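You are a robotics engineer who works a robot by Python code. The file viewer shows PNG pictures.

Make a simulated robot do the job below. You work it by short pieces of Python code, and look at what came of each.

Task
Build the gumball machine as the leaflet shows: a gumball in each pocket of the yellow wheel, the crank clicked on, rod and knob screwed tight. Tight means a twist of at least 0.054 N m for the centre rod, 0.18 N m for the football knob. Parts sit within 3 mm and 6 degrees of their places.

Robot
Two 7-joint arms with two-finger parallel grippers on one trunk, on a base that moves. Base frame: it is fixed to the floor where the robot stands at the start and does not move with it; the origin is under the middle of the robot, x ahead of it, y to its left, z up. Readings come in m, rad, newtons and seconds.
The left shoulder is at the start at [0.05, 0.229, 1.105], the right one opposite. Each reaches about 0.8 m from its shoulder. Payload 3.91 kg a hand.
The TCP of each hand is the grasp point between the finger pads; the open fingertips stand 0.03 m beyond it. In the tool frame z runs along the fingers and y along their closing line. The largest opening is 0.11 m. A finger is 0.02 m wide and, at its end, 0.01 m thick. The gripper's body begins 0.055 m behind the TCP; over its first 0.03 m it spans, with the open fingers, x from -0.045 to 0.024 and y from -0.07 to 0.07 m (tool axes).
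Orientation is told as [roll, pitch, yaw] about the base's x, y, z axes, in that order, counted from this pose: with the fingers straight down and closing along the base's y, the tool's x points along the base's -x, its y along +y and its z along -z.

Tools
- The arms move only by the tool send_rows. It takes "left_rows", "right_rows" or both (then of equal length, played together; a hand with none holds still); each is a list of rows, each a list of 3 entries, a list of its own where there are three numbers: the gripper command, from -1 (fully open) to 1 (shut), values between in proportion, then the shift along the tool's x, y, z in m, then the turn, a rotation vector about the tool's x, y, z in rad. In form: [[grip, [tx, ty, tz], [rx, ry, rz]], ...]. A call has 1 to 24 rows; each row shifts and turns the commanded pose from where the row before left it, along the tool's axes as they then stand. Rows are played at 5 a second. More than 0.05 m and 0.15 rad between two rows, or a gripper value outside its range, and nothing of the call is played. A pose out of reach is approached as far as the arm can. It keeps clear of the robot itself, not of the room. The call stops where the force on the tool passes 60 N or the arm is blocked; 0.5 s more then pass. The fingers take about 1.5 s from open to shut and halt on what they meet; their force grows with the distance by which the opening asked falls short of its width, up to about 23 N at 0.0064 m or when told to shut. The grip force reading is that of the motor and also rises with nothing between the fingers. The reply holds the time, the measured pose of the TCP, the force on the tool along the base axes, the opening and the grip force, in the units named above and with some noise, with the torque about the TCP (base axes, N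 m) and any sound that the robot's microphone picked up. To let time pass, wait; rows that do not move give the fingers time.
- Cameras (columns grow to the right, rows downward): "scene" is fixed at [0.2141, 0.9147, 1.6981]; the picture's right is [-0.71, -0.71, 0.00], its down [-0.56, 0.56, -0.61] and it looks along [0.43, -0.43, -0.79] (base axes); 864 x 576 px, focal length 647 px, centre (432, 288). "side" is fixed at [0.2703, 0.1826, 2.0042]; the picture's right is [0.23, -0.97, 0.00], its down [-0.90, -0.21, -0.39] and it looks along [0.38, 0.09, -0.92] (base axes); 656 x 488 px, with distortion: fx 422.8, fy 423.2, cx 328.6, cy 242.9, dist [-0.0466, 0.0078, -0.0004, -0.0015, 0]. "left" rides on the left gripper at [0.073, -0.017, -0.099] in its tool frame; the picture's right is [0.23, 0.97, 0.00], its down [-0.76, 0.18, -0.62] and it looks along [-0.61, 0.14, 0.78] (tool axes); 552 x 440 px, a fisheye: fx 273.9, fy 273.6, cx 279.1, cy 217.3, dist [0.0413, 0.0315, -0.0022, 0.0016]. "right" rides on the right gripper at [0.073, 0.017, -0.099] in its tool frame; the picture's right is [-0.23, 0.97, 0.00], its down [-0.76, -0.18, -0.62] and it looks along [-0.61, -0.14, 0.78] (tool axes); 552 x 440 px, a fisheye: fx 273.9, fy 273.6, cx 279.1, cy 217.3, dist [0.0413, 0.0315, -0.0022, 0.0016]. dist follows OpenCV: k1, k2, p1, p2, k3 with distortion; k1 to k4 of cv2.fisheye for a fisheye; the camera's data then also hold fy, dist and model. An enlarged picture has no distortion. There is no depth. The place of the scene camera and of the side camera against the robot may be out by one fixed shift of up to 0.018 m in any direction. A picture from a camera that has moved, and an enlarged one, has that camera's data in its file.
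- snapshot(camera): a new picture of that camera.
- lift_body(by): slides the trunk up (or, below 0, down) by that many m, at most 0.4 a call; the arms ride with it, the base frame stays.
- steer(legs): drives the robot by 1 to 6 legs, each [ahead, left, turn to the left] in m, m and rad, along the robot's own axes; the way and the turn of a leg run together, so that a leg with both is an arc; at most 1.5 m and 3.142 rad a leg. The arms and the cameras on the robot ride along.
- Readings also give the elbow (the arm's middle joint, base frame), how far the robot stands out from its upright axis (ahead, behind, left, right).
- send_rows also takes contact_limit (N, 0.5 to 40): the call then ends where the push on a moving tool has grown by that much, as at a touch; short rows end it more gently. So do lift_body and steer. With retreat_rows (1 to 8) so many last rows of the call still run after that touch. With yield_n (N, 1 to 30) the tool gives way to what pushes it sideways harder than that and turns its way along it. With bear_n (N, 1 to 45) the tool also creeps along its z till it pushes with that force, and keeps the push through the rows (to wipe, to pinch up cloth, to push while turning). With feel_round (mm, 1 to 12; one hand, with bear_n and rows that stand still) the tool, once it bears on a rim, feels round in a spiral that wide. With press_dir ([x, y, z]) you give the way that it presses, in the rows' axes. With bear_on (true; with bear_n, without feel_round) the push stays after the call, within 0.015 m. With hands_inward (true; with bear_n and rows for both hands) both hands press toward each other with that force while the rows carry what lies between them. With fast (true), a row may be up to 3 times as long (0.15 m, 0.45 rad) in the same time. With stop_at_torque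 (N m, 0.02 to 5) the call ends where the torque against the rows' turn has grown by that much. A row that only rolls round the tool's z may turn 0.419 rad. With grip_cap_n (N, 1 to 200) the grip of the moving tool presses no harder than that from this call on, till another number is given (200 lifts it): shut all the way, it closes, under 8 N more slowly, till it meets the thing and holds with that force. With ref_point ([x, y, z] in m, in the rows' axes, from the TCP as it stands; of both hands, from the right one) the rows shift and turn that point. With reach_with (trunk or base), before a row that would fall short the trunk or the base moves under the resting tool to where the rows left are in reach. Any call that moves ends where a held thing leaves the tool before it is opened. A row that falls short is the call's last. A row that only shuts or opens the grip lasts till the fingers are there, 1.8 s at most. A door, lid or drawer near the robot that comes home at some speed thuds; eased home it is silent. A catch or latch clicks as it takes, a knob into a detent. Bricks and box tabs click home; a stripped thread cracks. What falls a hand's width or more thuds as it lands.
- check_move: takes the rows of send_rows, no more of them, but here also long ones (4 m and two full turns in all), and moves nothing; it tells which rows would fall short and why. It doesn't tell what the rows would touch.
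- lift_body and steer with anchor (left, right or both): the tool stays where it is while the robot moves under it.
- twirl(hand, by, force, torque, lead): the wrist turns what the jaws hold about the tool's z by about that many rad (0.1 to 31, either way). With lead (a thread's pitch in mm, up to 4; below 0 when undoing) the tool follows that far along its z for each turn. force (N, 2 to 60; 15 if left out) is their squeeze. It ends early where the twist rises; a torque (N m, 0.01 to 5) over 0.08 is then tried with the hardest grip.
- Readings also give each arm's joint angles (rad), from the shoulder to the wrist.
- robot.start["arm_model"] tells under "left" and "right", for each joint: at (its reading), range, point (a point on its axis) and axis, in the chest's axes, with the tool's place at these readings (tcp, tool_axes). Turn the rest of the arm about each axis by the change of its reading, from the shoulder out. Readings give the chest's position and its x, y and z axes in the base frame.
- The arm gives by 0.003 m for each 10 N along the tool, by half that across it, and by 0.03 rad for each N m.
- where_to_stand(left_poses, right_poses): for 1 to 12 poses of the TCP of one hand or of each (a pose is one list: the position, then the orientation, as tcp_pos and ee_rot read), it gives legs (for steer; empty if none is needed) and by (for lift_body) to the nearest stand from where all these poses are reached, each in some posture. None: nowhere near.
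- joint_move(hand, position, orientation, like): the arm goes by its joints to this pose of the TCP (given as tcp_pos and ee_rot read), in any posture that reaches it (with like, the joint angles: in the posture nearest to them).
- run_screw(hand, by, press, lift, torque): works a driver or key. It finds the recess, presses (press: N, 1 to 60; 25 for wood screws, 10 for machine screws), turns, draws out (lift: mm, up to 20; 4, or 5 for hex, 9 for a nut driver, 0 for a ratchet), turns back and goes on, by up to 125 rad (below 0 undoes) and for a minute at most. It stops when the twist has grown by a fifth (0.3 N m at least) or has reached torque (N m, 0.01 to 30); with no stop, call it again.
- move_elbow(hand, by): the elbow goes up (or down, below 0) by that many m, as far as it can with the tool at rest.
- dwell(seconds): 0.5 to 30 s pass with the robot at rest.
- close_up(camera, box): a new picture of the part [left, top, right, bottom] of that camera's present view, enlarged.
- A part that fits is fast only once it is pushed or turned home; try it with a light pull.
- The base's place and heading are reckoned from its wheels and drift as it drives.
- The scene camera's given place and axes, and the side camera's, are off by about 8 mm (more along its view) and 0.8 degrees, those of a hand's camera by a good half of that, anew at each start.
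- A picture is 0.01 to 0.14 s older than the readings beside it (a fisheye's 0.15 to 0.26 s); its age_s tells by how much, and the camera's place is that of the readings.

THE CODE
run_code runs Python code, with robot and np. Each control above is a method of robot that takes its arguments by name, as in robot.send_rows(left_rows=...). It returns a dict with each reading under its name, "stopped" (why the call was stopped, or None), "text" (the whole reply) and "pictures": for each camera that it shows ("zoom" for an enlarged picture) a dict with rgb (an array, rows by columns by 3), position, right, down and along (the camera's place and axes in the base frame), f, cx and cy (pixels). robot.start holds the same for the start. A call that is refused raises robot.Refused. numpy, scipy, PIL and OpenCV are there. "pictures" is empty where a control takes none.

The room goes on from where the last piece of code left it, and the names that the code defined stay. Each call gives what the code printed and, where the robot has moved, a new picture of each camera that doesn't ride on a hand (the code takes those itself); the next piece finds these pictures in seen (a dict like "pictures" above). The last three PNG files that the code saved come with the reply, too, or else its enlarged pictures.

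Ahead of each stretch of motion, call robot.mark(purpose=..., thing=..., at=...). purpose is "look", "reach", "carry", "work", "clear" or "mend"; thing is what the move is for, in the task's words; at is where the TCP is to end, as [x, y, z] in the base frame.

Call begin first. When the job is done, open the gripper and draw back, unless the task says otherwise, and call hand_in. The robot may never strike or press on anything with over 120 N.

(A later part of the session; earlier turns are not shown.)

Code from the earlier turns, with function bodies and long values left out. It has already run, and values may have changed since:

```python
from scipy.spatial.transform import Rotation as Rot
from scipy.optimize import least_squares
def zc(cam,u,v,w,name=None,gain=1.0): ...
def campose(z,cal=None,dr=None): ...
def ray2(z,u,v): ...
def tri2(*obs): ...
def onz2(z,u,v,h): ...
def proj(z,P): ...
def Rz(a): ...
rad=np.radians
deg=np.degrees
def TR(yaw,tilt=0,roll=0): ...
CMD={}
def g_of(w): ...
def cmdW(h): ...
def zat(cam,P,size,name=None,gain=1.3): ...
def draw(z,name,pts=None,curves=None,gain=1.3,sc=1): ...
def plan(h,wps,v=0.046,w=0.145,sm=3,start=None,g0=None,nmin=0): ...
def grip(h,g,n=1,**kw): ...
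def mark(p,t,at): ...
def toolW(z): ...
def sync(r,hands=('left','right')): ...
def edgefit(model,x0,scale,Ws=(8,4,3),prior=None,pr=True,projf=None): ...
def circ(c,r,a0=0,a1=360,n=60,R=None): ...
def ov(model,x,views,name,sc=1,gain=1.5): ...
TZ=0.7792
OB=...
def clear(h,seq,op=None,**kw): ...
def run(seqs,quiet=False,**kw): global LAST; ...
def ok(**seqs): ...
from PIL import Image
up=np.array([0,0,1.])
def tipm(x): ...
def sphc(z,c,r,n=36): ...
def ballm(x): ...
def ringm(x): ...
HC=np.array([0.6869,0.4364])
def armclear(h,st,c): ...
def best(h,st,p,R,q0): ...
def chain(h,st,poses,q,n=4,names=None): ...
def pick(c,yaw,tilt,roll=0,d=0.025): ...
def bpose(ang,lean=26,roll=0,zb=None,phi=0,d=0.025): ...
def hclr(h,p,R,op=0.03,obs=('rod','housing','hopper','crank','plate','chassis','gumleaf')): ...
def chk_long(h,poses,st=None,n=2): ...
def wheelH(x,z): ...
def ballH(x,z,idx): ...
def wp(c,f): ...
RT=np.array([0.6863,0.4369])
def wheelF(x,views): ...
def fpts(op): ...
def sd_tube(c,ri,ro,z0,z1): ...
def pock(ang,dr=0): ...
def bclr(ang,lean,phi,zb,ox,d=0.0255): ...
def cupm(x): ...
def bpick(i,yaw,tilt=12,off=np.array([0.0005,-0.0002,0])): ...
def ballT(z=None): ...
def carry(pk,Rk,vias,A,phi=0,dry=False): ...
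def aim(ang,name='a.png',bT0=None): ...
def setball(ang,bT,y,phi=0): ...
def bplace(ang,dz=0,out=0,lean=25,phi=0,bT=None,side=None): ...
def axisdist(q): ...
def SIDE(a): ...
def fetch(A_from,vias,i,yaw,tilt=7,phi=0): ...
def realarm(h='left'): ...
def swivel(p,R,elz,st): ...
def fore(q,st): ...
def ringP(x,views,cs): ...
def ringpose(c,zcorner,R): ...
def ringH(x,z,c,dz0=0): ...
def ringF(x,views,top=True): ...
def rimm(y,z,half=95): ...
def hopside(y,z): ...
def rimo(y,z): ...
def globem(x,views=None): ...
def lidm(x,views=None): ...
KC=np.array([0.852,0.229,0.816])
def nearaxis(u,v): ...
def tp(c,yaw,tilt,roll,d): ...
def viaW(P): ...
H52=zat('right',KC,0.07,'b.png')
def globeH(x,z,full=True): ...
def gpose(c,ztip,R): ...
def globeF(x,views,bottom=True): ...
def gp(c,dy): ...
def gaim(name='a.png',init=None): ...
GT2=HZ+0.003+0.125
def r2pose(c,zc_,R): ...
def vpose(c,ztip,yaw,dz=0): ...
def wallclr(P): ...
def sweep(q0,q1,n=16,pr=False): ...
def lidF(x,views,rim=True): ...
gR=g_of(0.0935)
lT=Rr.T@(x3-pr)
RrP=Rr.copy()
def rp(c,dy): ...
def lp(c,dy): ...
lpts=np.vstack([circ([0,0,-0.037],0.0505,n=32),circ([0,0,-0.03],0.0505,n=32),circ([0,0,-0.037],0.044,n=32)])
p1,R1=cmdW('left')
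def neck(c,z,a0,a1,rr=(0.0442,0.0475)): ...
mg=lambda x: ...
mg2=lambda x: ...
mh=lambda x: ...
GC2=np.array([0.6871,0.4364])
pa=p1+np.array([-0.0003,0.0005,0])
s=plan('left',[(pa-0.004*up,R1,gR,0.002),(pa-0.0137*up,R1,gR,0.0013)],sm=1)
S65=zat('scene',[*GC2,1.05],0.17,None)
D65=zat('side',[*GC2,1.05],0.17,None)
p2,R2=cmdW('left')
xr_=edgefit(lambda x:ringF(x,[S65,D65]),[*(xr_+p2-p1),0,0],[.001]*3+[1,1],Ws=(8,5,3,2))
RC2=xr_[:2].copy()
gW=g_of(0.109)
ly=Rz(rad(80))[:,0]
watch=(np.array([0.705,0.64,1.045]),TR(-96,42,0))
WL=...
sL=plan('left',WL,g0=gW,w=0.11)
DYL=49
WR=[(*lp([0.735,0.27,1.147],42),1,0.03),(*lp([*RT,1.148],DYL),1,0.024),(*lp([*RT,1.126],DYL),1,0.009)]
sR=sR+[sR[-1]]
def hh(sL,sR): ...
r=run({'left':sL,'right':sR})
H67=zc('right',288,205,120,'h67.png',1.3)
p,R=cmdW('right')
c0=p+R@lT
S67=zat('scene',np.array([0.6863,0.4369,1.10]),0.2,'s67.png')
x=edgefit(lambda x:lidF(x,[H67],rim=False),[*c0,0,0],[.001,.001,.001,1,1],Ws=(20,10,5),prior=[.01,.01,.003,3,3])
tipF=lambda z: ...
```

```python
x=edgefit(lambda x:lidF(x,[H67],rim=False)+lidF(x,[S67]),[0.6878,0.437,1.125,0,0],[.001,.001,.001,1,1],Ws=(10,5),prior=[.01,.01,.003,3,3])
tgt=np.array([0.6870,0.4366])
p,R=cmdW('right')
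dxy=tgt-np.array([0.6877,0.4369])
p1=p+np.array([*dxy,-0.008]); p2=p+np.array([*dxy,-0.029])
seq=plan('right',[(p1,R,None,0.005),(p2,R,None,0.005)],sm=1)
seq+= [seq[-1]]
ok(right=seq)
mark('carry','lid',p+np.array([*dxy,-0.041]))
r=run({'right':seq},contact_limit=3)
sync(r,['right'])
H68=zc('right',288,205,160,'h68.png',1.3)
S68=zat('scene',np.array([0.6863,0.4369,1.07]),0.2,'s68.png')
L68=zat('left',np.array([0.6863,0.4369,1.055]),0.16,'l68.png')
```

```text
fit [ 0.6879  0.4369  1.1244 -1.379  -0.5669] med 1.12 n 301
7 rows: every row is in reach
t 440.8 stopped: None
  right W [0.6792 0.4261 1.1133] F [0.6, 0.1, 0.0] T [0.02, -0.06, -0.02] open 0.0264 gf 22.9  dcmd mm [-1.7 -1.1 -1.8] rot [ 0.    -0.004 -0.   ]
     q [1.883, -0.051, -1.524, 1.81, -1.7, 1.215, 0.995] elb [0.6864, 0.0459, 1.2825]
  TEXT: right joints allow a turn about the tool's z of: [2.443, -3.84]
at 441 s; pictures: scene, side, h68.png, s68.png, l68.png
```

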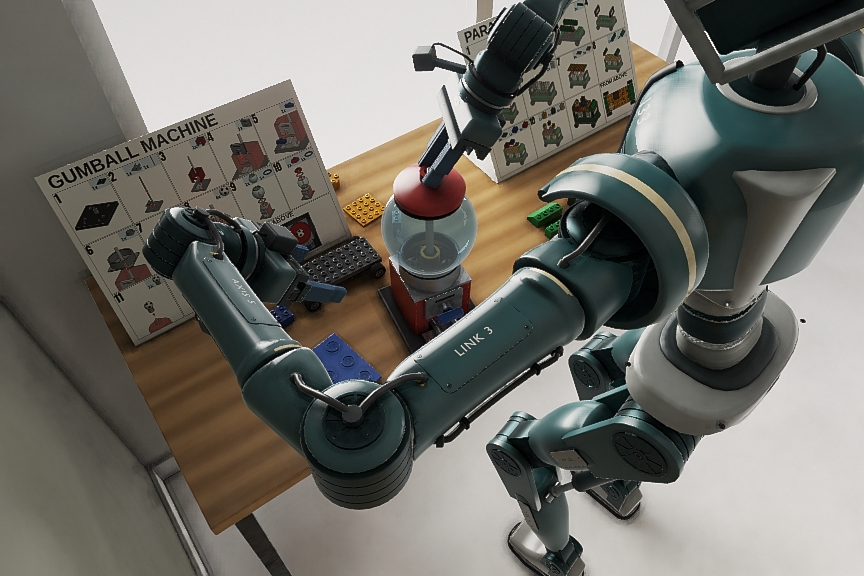

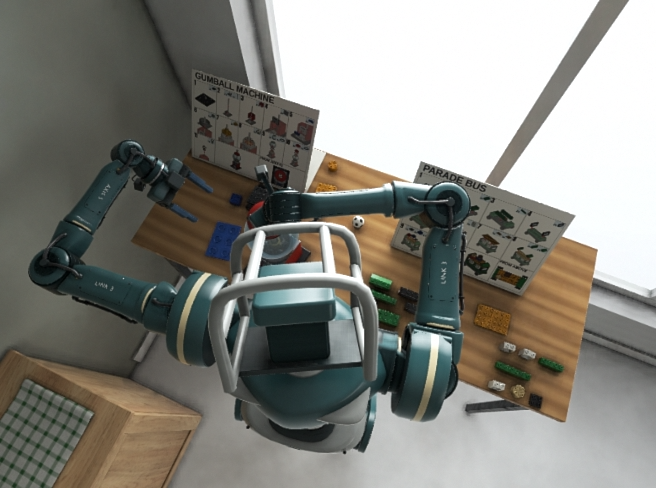

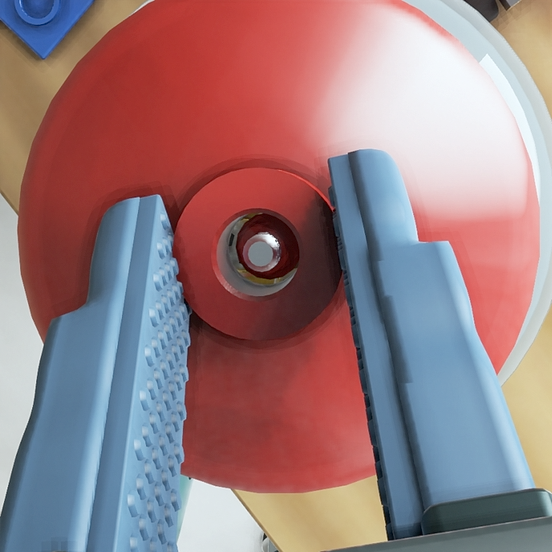

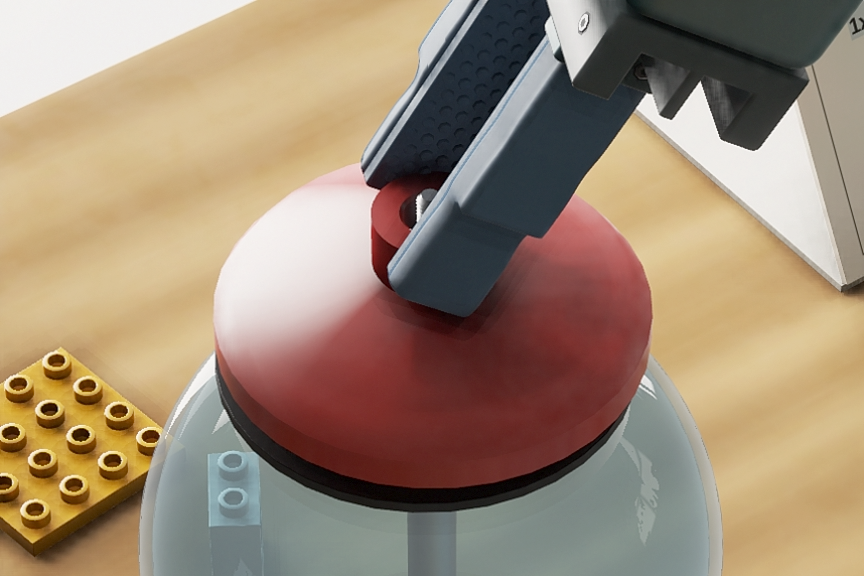

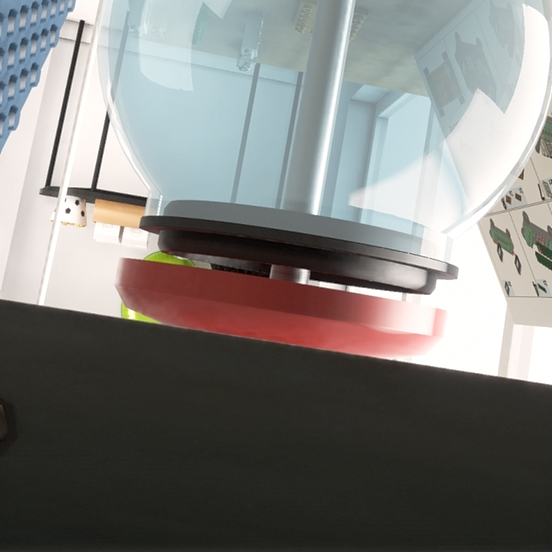

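```python
p,R=cmdW('right'); c0=p+R@lT; print(c0)
x1=edgefit(lambda x:lidF(x,[H68]),[*c0,0,0],[.001,.001,.001,1,1],Ws=(12,8,4),prior=[.01,.01,.003,3,3])
def lidrim(x,z):
    C=np.array(x[:3]); Q=Rot.from_rotvec([rad(x[3]),rad(x[4]),0]).as_matrix()
    return [(z,C+P@Q.T) for P in (circ([0,0,-0.0275],0.0505,n=120),circ([0,0,-0.036],0.0505,n=120))]
ov(lambda x:lidrim(x,L68)+[(L68,circ([*RC2[:2],1.0492],0.05,n=120)),(L68,circ([*RC2[:2],1.055],0.045,n=120))]+lidrim(x,S68)+[(S68,circ([*RC2[:2],1.0492],0.05,n=120))],x1,[L68,S68],'a.png',sc=2,gain=1.0)
for u,v in [(116,258),(446,311),(141,217),(458,268),(290,275)]:
    o,d=ray2(L68,u,v); t=((np.array([*HC[:2],1.05])-o)@d); print(u,v,(o+d*t).round(4))
print(campose(L68)[0])
```

```text
[0.6853 0.4358 1.0961]
fit [ 0.6855  0.4359  1.0961  0.1643 -0.0063] med 0.55 n 191
116 258 [0.6362 0.4472 1.0608]
446 311 [0.7355 0.4411 1.0609]
141 217 [0.6408 0.4459 1.0477]
458 268 [0.7372 0.4419 1.0476]
290 275 [0.6869 0.4362 1.0574]
[0.7037 0.7559 1.0681]
at 441 s; pictures: none, as the robot has not moved
```

View a.png

```text
The path a.png is not an absolute path, it should start with `/`. Maybe you meant /a.png?
```

```python
import os
print(os.getcwd(), os.path.getmtime('a.png'))
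L69=zat('left',np.array([0.6863,0.4369,1.055]),0.125,'l69.png')
draw(L69,'c.png',None,[C for z,C in lidrim(x1,L69)]+[circ([*RC2[:2],1.0492],0.0493,n=120),circ([*RC2[:2],1.055],0.043,n=120)],gain=1.0,sc=2)
```

```text
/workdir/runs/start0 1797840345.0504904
at 441 s; pictures: l69.png, c.png
```

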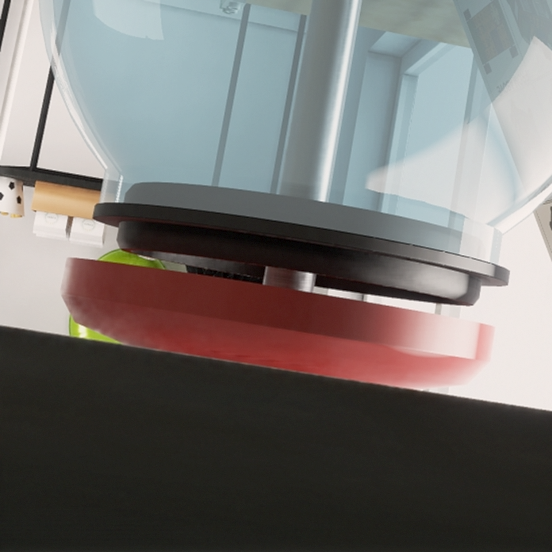

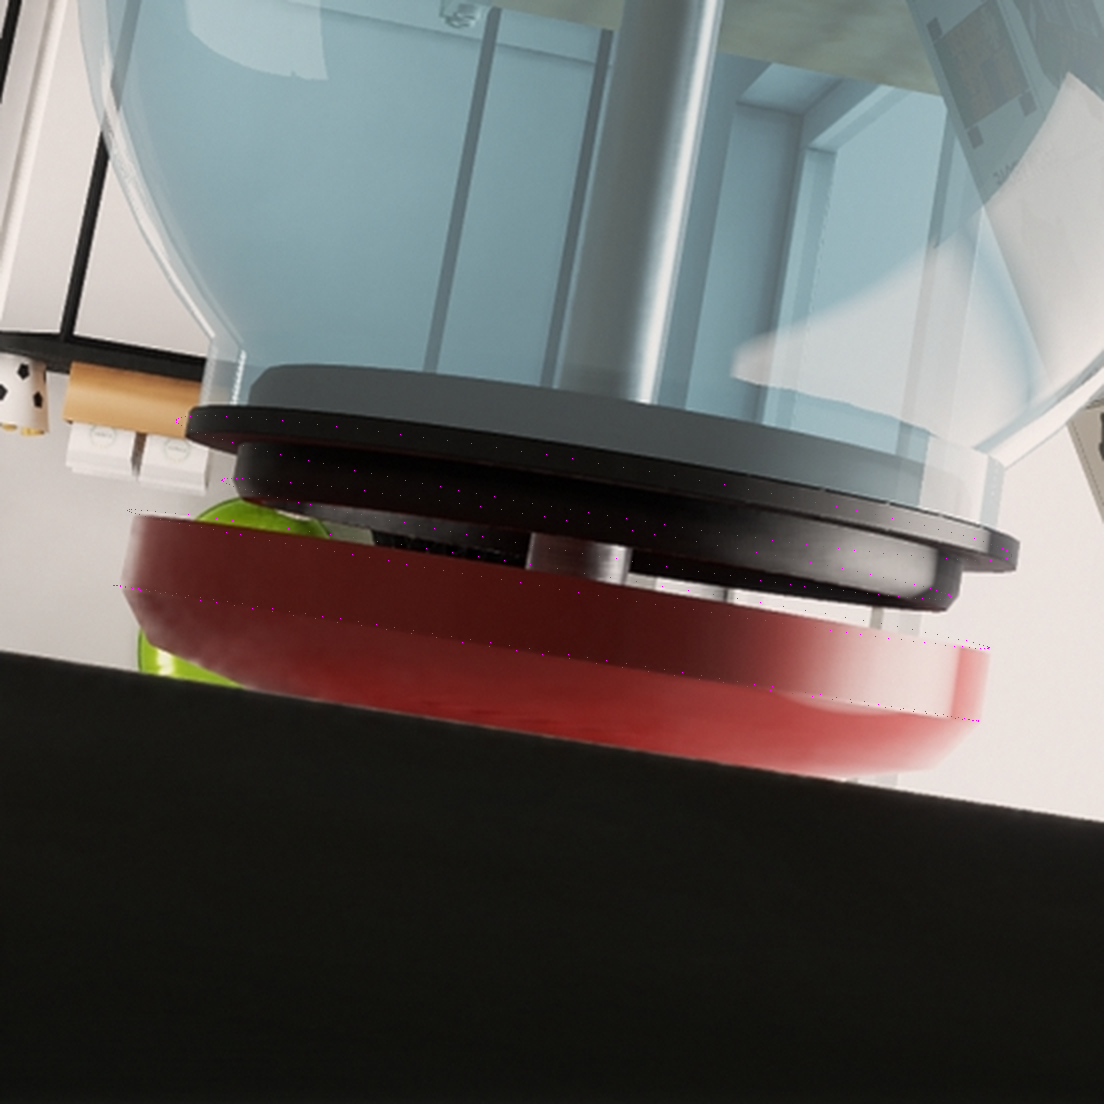

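```python
p,R=cmdW('right')
d=np.array([0.0018,0.0005,0])
seq=plan('right',[(p+d+[0,0,-0.002],R,None,0.0014),(p+d+[0,0,-0.0145],R,None,0.0014)],sm=1)
ok(right=seq)
r=run({'right':seq},contact_limit=4)
sync(r,['right'])
p,R=cmdW('right'); print(p+R@lT)
L70=zat('left',np.array([0.6863,0.4369,1.055]),0.125,'l70.png')
H70=zc('right',288,205,160,'h70.png',1.3)
S70=zat('scene',np.array([0.6863,0.4369,1.07]),0.2,'s70.png')
print(r['text'][-600:])
```

```text
11 rows: every row is in reach
t 443.2 stopped: stopped in row 9 (right hand): the force on the tool changed by as much as was asked; the commanded pose now lies on the row's line, as far along as the tool got
  right W [0.6803 0.4264 1.106 ] F [0.9, 0.5, -0.1] T [0.04, 0.02, 0.0] open 0.0263 gf 22.7  dcmd mm [-0.7 -0.8  7. ] rot [0.001 0.002 0.   ]
     q [1.869, -0.052, -1.539, 1.81, -1.717, 1.203, 1.0] elb [0.6867, 0.0508, 1.2795]
  TEXT: right joints allow a turn about the tool's z of: [2.443, -4.014] | stopped in row 9 (right hand): the force on the tool changed by as much as was asked; the commanded pose now lies on the row's line, as far along as the tool got
[0.6868 0.4361 1.0885]
ight_grip_force: 22.7
right_joint angles: [1.869, -0.052, -1.539, 1.81, -1.717, 1.203, 1.0]
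right_elbow: [0.6867, 0.0508, 1.2795]
right joints allow a turn about the tool's z of: [2.443, -4.014]
trunk travel left (down, up): [-0.409, 0.094]
robot x, y, heading: [0.3452, 0.2414, -0.008]
stands out: [0.423, 0.295, 0.597, 0.295]
chest position: [0.3443, 0.2423, 1.188]
chest axes: [[1.0, -0.0061, 0.0], [0.0061, 1.0, 0.0], [0.0, 0.0, 1.0]]
stopped in row 9 (right hand): the force on the tool changed by as much as was asked; the commanded pose now lies on the row's line, as far along as the tool got
at 443 s; pictures: scene, side, l70.png, h70.png, s70.png
```

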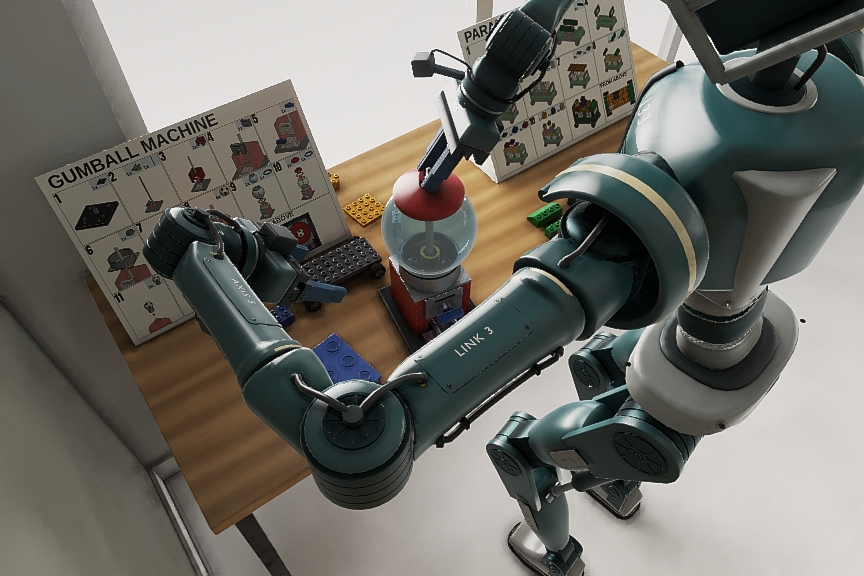

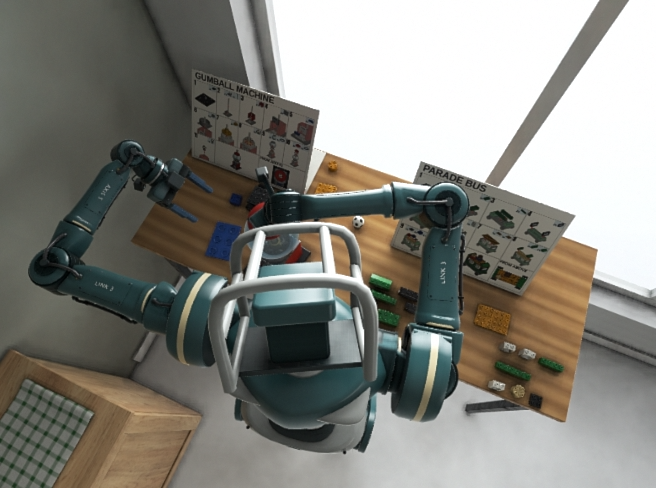

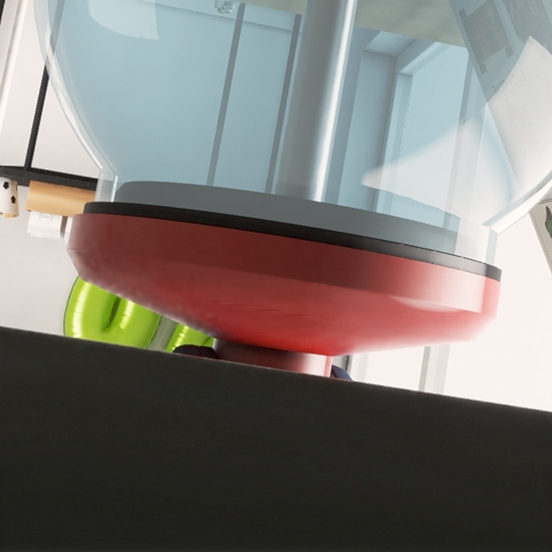

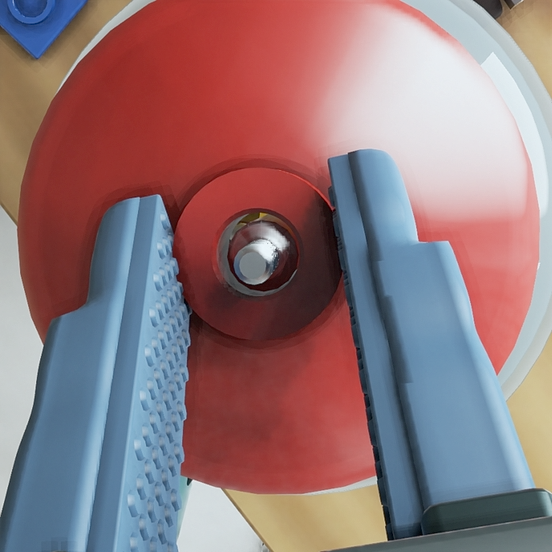

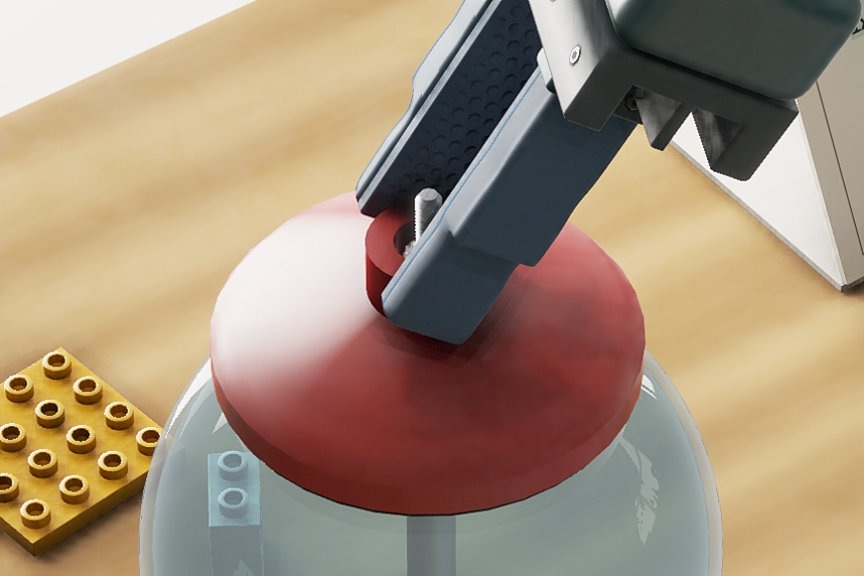

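```python
print(KC)
for nm in ('H52','H54'):
    z=globals()[nm]; print(nm,z['rgb'].shape,proj(z,np.array([*KC[:2],0.816])),campose(z)[0],z['f'])
ims=[]
for nm in ('H52','H54'):
    z=globals()[nm]; u,v=proj(z,np.array([*KC[:2],0.808]))[0]; d=np.linalg.norm(campose(z)[0]-[*KC[:2],0.808]); w=int(0.04/d*z['f'])
    im=Image.fromarray(z['rgb']).crop((int(u-w),int(v-w),int(u+w),int(v+w))).resize((500,500),Image.BICUBIC); ims.append(im)
o=Image.new('RGB',(1000,500)); o.paste(ims[0],(0,0)); o.paste(ims[1],(500,0)); o.save('k.png')
D70=zat('side',np.array([*KC[:2],0.81]),0.25,'d70.png')
# leaflet step 11
S71=zc('scene',160,310,140,'s71.png',1.3)
```

```text
[0.852 0.229 0.816]
H52 (552, 552, 3) [[280.5051 286.4579]] [0.8296 0.1586 1.1254] 2059.2
H54 (552, 552, 3) [[275.5348 391.114 ]] [1.0307 0.1991 1.0624] 368.4
at 443 s; pictures: k.png, d70.png, s71.png
```

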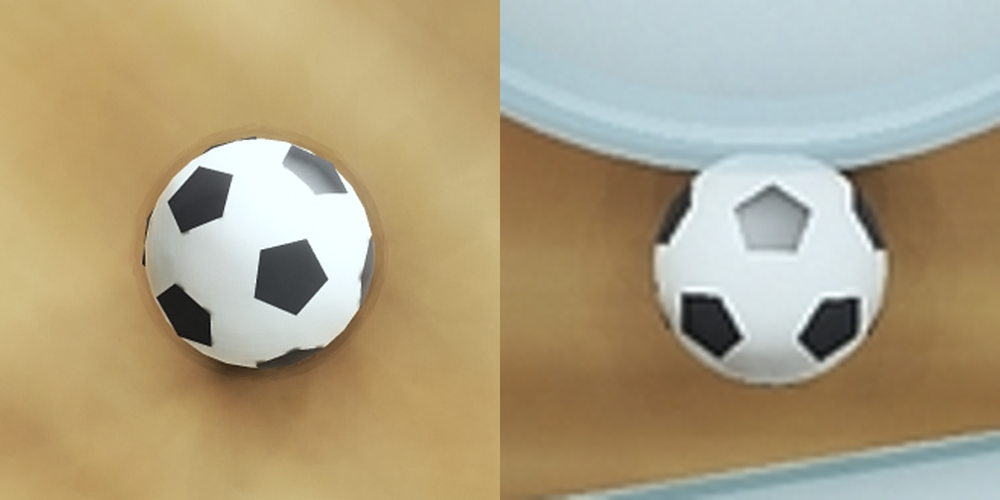

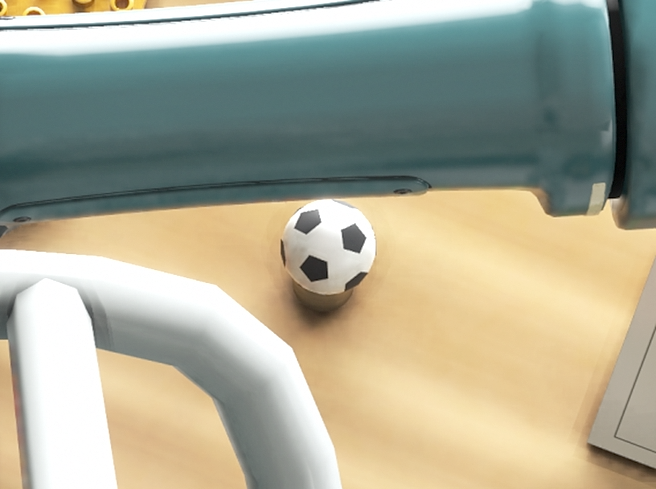

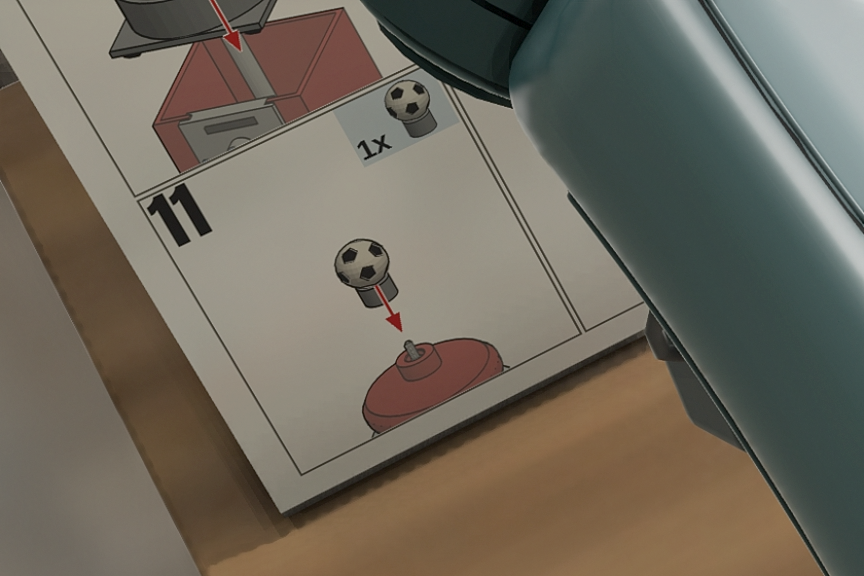

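```python
p,R=cmdW('right')
KY=55; KD=0.008
pk,Rk=tp(KC,KY,0,180,KD)
for yaw in (60,85,110):
    for dz in (0,-0.07):
        print(yaw,dz); chk_long('right',[(np.array([0.8,0.28,1.1+dz]),TR(70,0,180)),tp([*HC[:2],1.165+dz],yaw,0,180,KD)],n=2)
```

```text
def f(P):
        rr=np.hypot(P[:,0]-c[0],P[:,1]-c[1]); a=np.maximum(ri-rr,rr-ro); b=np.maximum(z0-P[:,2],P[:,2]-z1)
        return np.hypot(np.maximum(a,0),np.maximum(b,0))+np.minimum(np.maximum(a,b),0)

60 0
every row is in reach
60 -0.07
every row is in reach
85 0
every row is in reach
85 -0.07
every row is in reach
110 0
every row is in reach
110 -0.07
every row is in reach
at 443 s; pictures: scene, side
```

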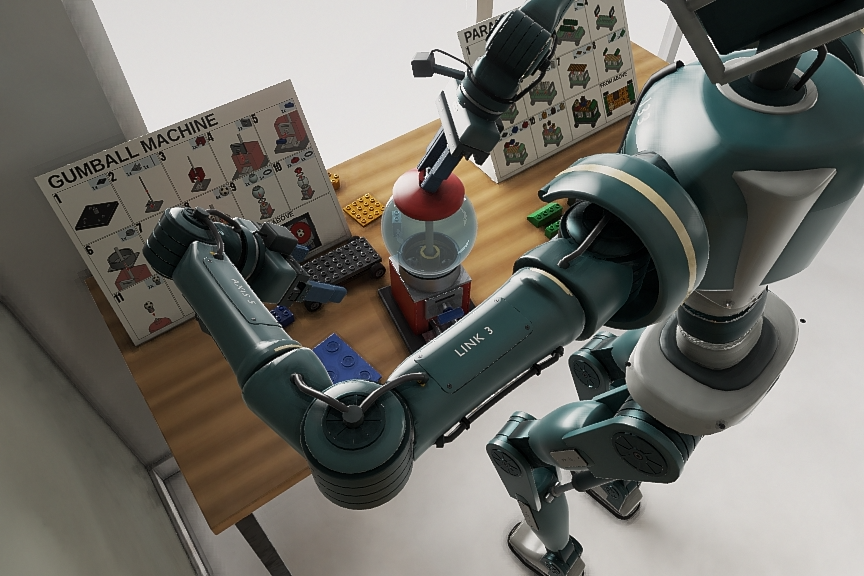

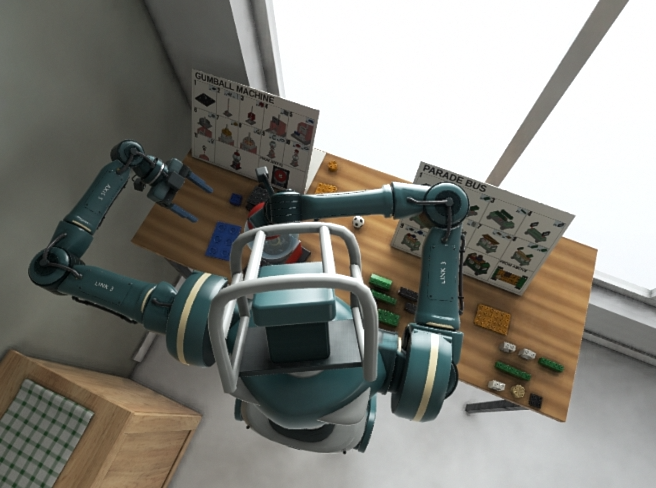

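```python
LC=np.array([0.6868,0.4364,1.0857])
def _lid(P):
    rr=np.hypot(P[:,0]-LC[0],P[:,1]-LC[1]); z=P[:,2]
    top=np.where(rr<0.014,LC[2],np.interp(rr,[0.014,0.0505],[LC[2]-0.012,LC[2]-0.0275]))
    a=rr-0.0505; b=np.maximum(z-top,1.049-z)
    return np.hypot(np.maximum(a,0),np.maximum(b,0))+np.minimum(np.maximum(a,b),0)
OB['lid']=_lid
p,R=cmdW('right'); gO=g_of(0.06)
hov=pk+[0,0,0.05]
wps=[(p-0.028*R[:,2]+[0,0,0.008],R,gO,0.02),(np.array([0.735,0.335,1.14]),TR(55,15,180),gO),(np.array([0.815,0.255,1.05]),TR(KY,4,180),gO),(pk+[0,0,0.12],Rk,gO),(hov,Rk,gO,0.03)]
seqK=plan('right',wps,g0=gO); seqK+=[seqK[-1]]
clear('right',seqK); ok(right=seqK[:24])
sq2=plan('right',[(pk,Rk,gO)],start=seqK[-1][:2],g0=gO); clear('right',sq2)
```

```text
right 15 rows; near: {('finger', 'rod'): (0.016, 2), ('finger', 'ring2'): (0.024, 0), ('finger', 'lid'): (0.013, 0), ('finger', 'knob'): (0.015, 13)} | ik err 0.0 q [ 1.44  0.19 -1.79  1.26 -1.62  1.3   0.14]
15 rows: every row is in reach
right 4 rows; near: {('finger', 'knob'): (0.012, 3), ('finger', 'table'): (0.015, 3)} | ik err 0.0 q [ 1.35  0.15 -1.82  1.17 -1.67  1.23  0.11]
at 443 s; pictures: scene, side
```

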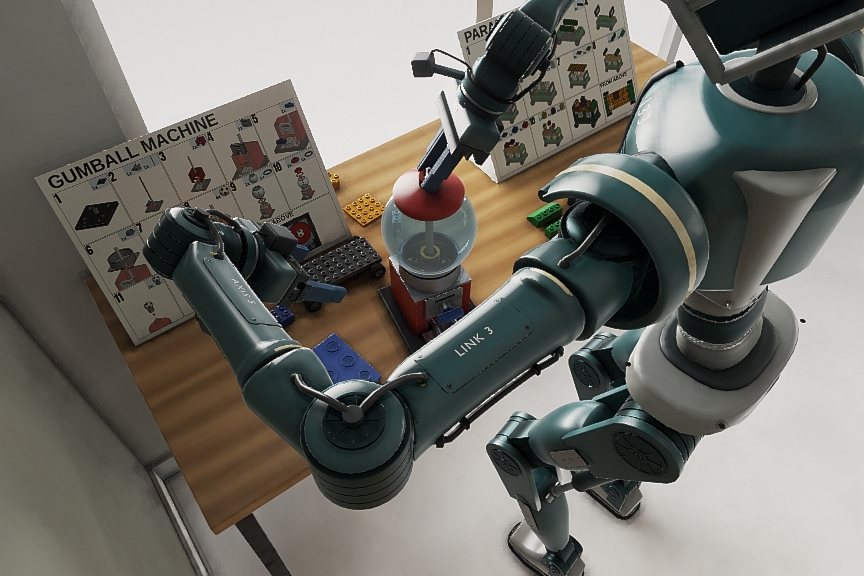

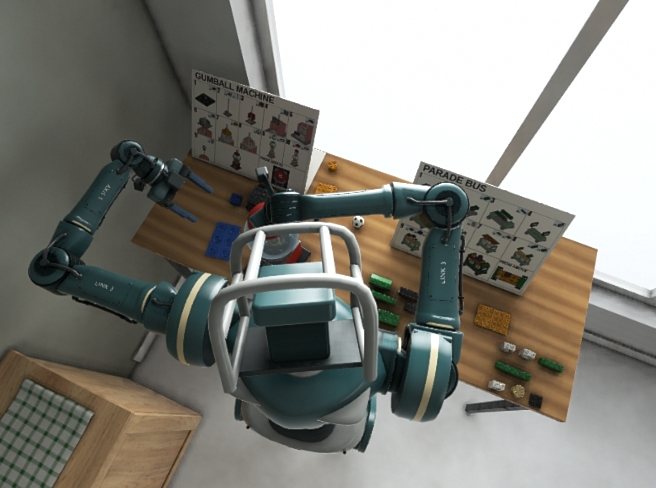

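```python
p,R=cmdW('right')
wps=[(p-0.03*R[:,2]+[0,0,0.014],R,gO,0.022),(np.array([0.735,0.335,1.15]),TR(55,15,180),gO),(np.array([0.815,0.255,1.05]),TR(KY,4,180),gO),(pk+[0,0,0.12],Rk,gO),(hov,Rk,gO,0.03)]
mark('clear','lid',wps[0][0])
grip('right',gO)
seqK=plan('right',wps); seqK+=[seqK[-1]]
clear('right',seqK)
mark('reach','football knob',pk)
r=run({'right':seqK})
sync(r,['right'])
H72=zat('right',np.array([*KC[:2],0.806]),0.09,'h72.png',1.1)
S72=zat('scene',np.array([0.6863,0.4369,1.07]),0.2,'s72.png')
L72=zat('left',np.array([0.6863,0.4369,1.055]),0.125,'l72.png')
```

```text
t 443.9 stopped: None
  right W [0.6802 0.4264 1.1059] F [0.3, 0.3, 0.1] T [0.01, -0.03, 0.03] open 0.0604 gf 0.0  dcmd mm [-0.7 -0.5 -0.1] rot [-0.001 -0.001  0.001]
     q [1.869, -0.052, -1.539, 1.81, -1.717, 1.203, 1.0] elb [0.6867, 0.0508, 1.2795]
  TEXT: right joints allow a turn about the tool's z of: [2.443, -4.014]
right 16 rows; near: {('finger', 'rod'): (0.023, 0), ('finger', 'ring2'): (0.025, 0), ('finger', 'lid'): (0.013, 0), ('finger', 'knob'): (0.015, 14)} | ik err 0.0 q [ 1.44  0.19 -1.79  1.26 -1.62  1.3   0.14]
t 447.3 stopped: None
  right W [0.8514 0.2299 0.8721] F [0.2, -0.2, 0.5] T [0.01, 0.0, 0.0] open 0.0604 gf 0.2  dcmd mm [-0.6  0.9 -1.9] rot [-0.005  0.003  0.003]
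     q [1.436, 0.182, -1.791, 1.257, -1.623, 1.304, 0.133] elb [0.6968, -0.0237, 1.1431]
  TEXT: right joints allow a turn about the tool's z of: [2.793, -3.142]
at 447 s; pictures: scene, side, h72.png, s72.png, l72.png
```

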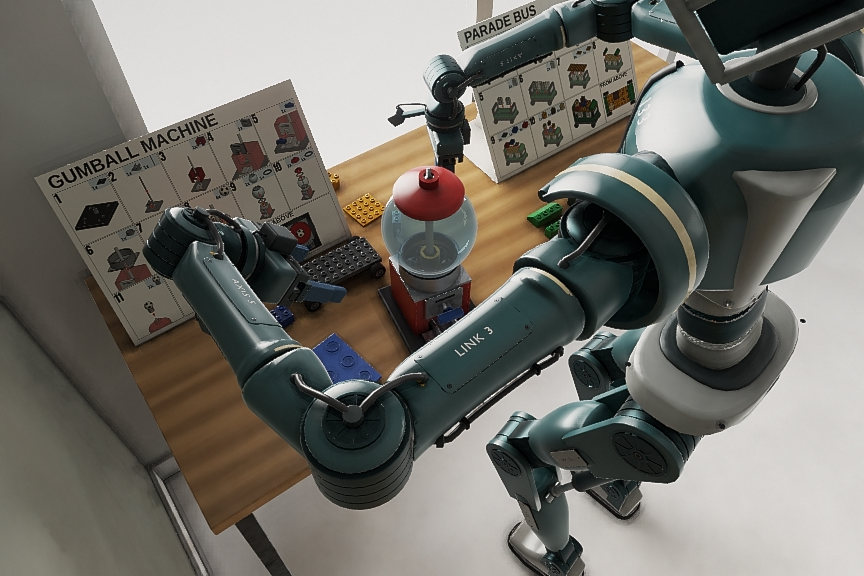

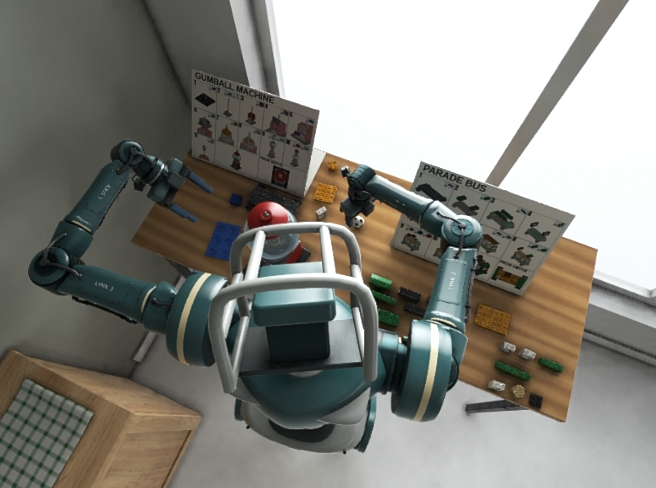

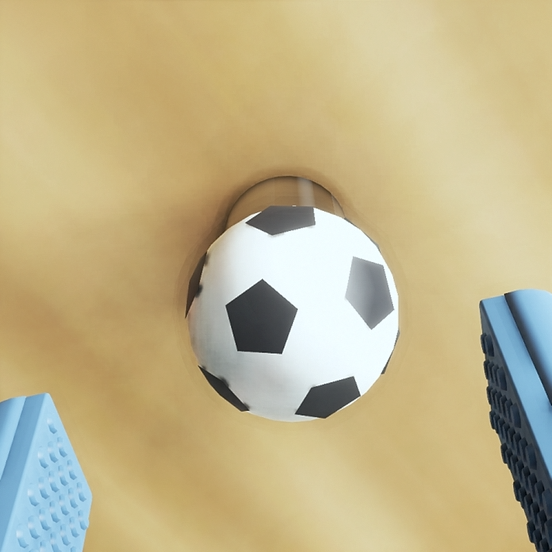

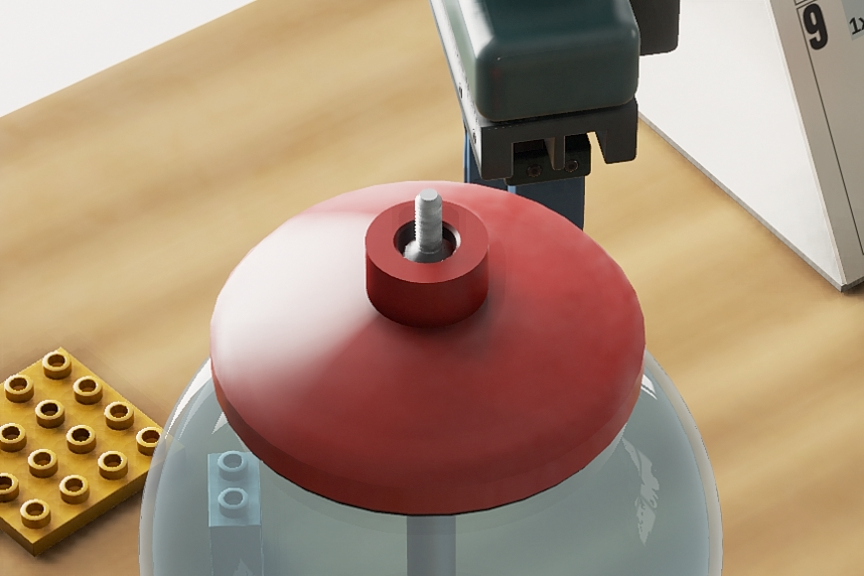

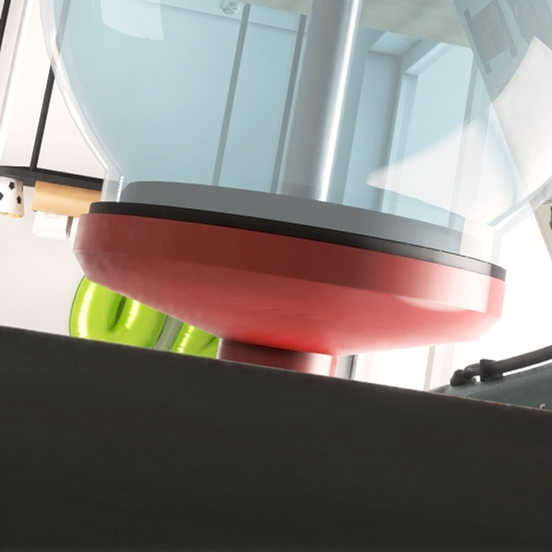

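```python
def knobT(x,views):
    c=np.array(x[:3]); out=[]
    for z in views:
        out.append((z,sphc(z,c,x[3])))
        pc=campose(z)[0]; a=deg(np.arctan2(pc[1]-c[1],pc[0]-c[0]))
        if z is H72 or z is D70: out.append((z,circ([c[0],c[1],TZ],x[4],a-50,a+50,30)))
    return out
cB=onz2(H72,293,313,0.816); print(cB)
x=edgefit(lambda x:knobT(x,[H72]),[*cB,0.018,0.012],[.001]*5,Ws=(12,6,3),prior=[.01,.01,.005,.001,.002]); xk=x
ov(lambda x:knobT(x,[H72]),x,[H72],'k2.png',sc=2,gain=1.0)
print(tri2((H72,*proj(H72,x[:3])[0]),(H52,289.5,289.5),(D70,328.5,247)))
```

```text
[0.855  0.2285 0.816 ]
fit [0.8537 0.2275 0.8137 0.0175 0.0125] med 0.54 n 71
(array([0.8527, 0.2275, 0.8123]), [0.0008, 0.0009, 0.0005])
at 447 s; pictures: k2.png
```

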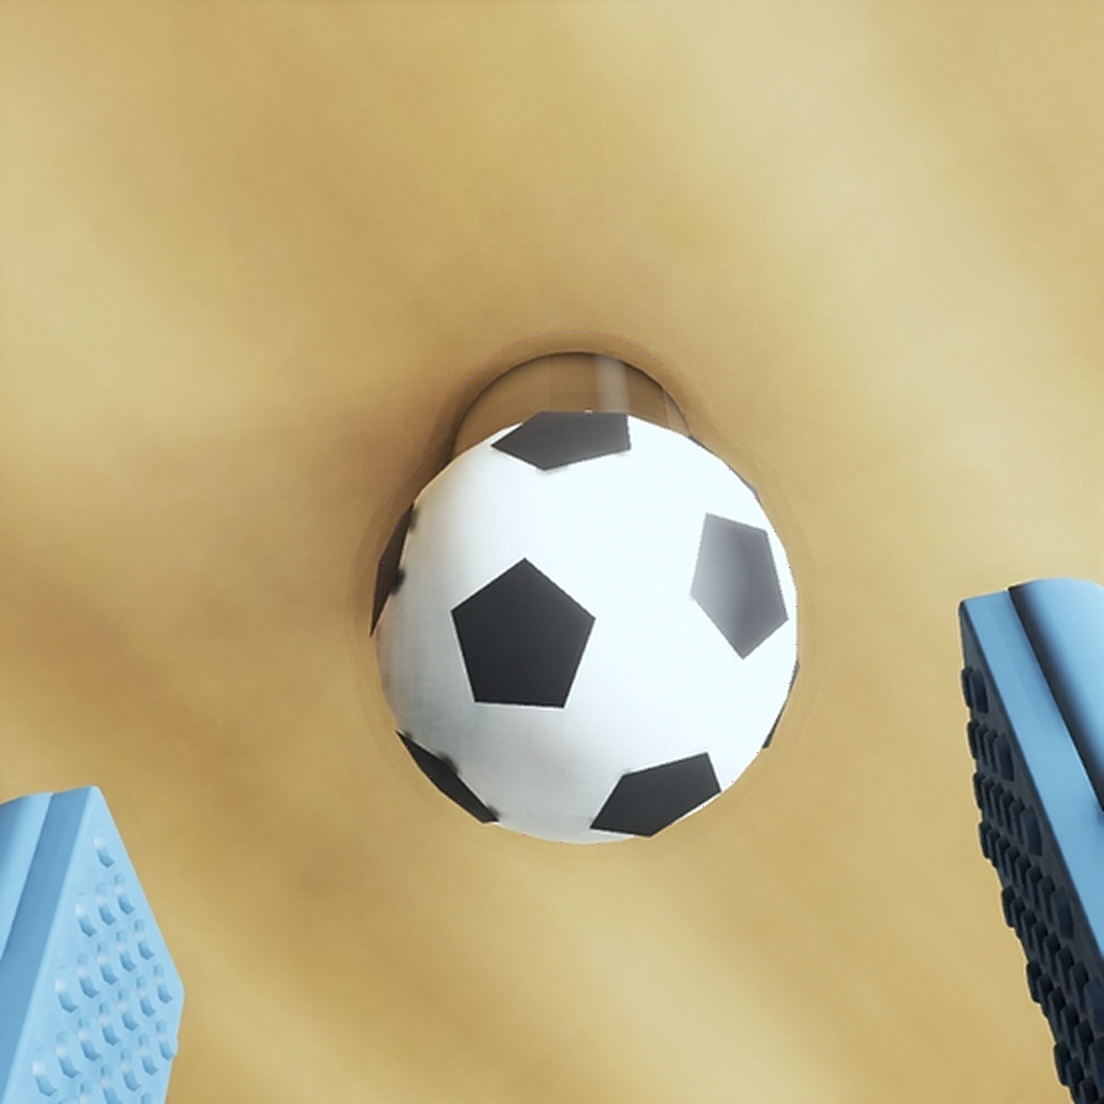

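```python
pts=np.array([(456,440),(472,403),(520,363),(578,351.5),(640,370),(686,422)])/2-0.25
P=np.array([onz2(H72,u,v,TZ) for u,v in pts])
ub=proj(H72,xk[:3])[0]
def res(y):
    c=onz2(H72,*ub,y[0]); return np.hypot(P[:,0]-c[0],P[:,1]-c[1])-y[1]
s=least_squares(res,[0.813,0.011],x_scale=[.001,.001]); cK=onz2(H72,*ub,s.x[0]); pc=campose(H72)[0]
print(s.x,s.fun.round(5),cK,'ball r',xk[3]*np.linalg.norm(cK-pc)/np.linalg.norm(xk[:3]-pc))
pt,Rt=toolW(H72); print('in tool',Rt.T@(cK-pt), cmdW('right')[0],pt)
```

```text
[0.8118 0.0116] [-0.0002 -0.      0.     -0.      0.      0.0002] [0.853  0.2267 0.8118] ball r 0.017711165021281776
in tool [-0.002   0.0034  0.0594] [0.8514 0.2301 0.8714] [0.8516 0.2306 0.8712]
at 447 s; pictures: none, as the robot has not moved
```

```python
KC=np.array([0.8530,0.2268,0.812]); KR=0.0177; KH=0.033
pk,Rk=tp(KC,KY,0,180,KD)
seq=plan('right',[(pk+[0,0,0.025],Rk,g_of(0.052),0.016),(pk,Rk,g_of(0.046),0.012)],sm=2); seq+=[seq[-1]]
mark('reach','football knob',pk)
r=run({'right':seq}); sync(r,['right'])
H73=zat('right',np.array([*KC[:2],0.803]),0.07,'h73.png',1.0)
def knobF(x,views,stem=True):
    "ball centre, tilt of the axis"
    c=np.array(x[:3]); Q=Rot.from_rotvec([rad(x[3]),rad(x[4]),0]).as_matrix(); out=[]
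    for z in views:
        out.append((z,sphc(z,c,KR,n=60)))
        pc=campose(z)[0]; a=deg(np.arctan2(pc[1]-c[1],pc[0]-c[0]))
        if stem: out.append((z,c+circ([0,0,-KH],0.0116,a-65,a+65,40)@Q.T))
    return out
x=edgefit(lambda x:knobF(x,[H73]),[*KC,0,0],[.001]*3+[1,1],Ws=(14,6,3),prior=[.01,.01,.0005,.3,.3])
pt,Rt=toolW(H73); print('in tool',Rt.T@(x[:3]-pt))
ov(lambda x:knobF(x,[H73]),x,[H73],'k3.png',sc=2,gain=1.0)
```

```text
t 448.6 stopped: None
  right W [0.8538 0.2265 0.8218] F [-0.3, 0.2, 0.0] T [0.02, 0.01, 0.01] open 0.046 gf 0.1  dcmd mm [ 0.8 -0.3  1.8] rot [ 0.002 -0.002 -0.003]
     q [1.347, 0.154, -1.824, 1.166, -1.67, 1.22, 0.098] elb [0.6943, -0.017, 1.1152]
  TEXT: right joints allow a turn about the tool's z of: [2.967, -2.967]
fit [ 0.8532  0.2263  0.8108 -0.5171  0.1239] med 0.43 n 105
in tool [-0.0008  0.0002  0.0109]
at 449 s; pictures: scene, side, h73.png, k3.png
```

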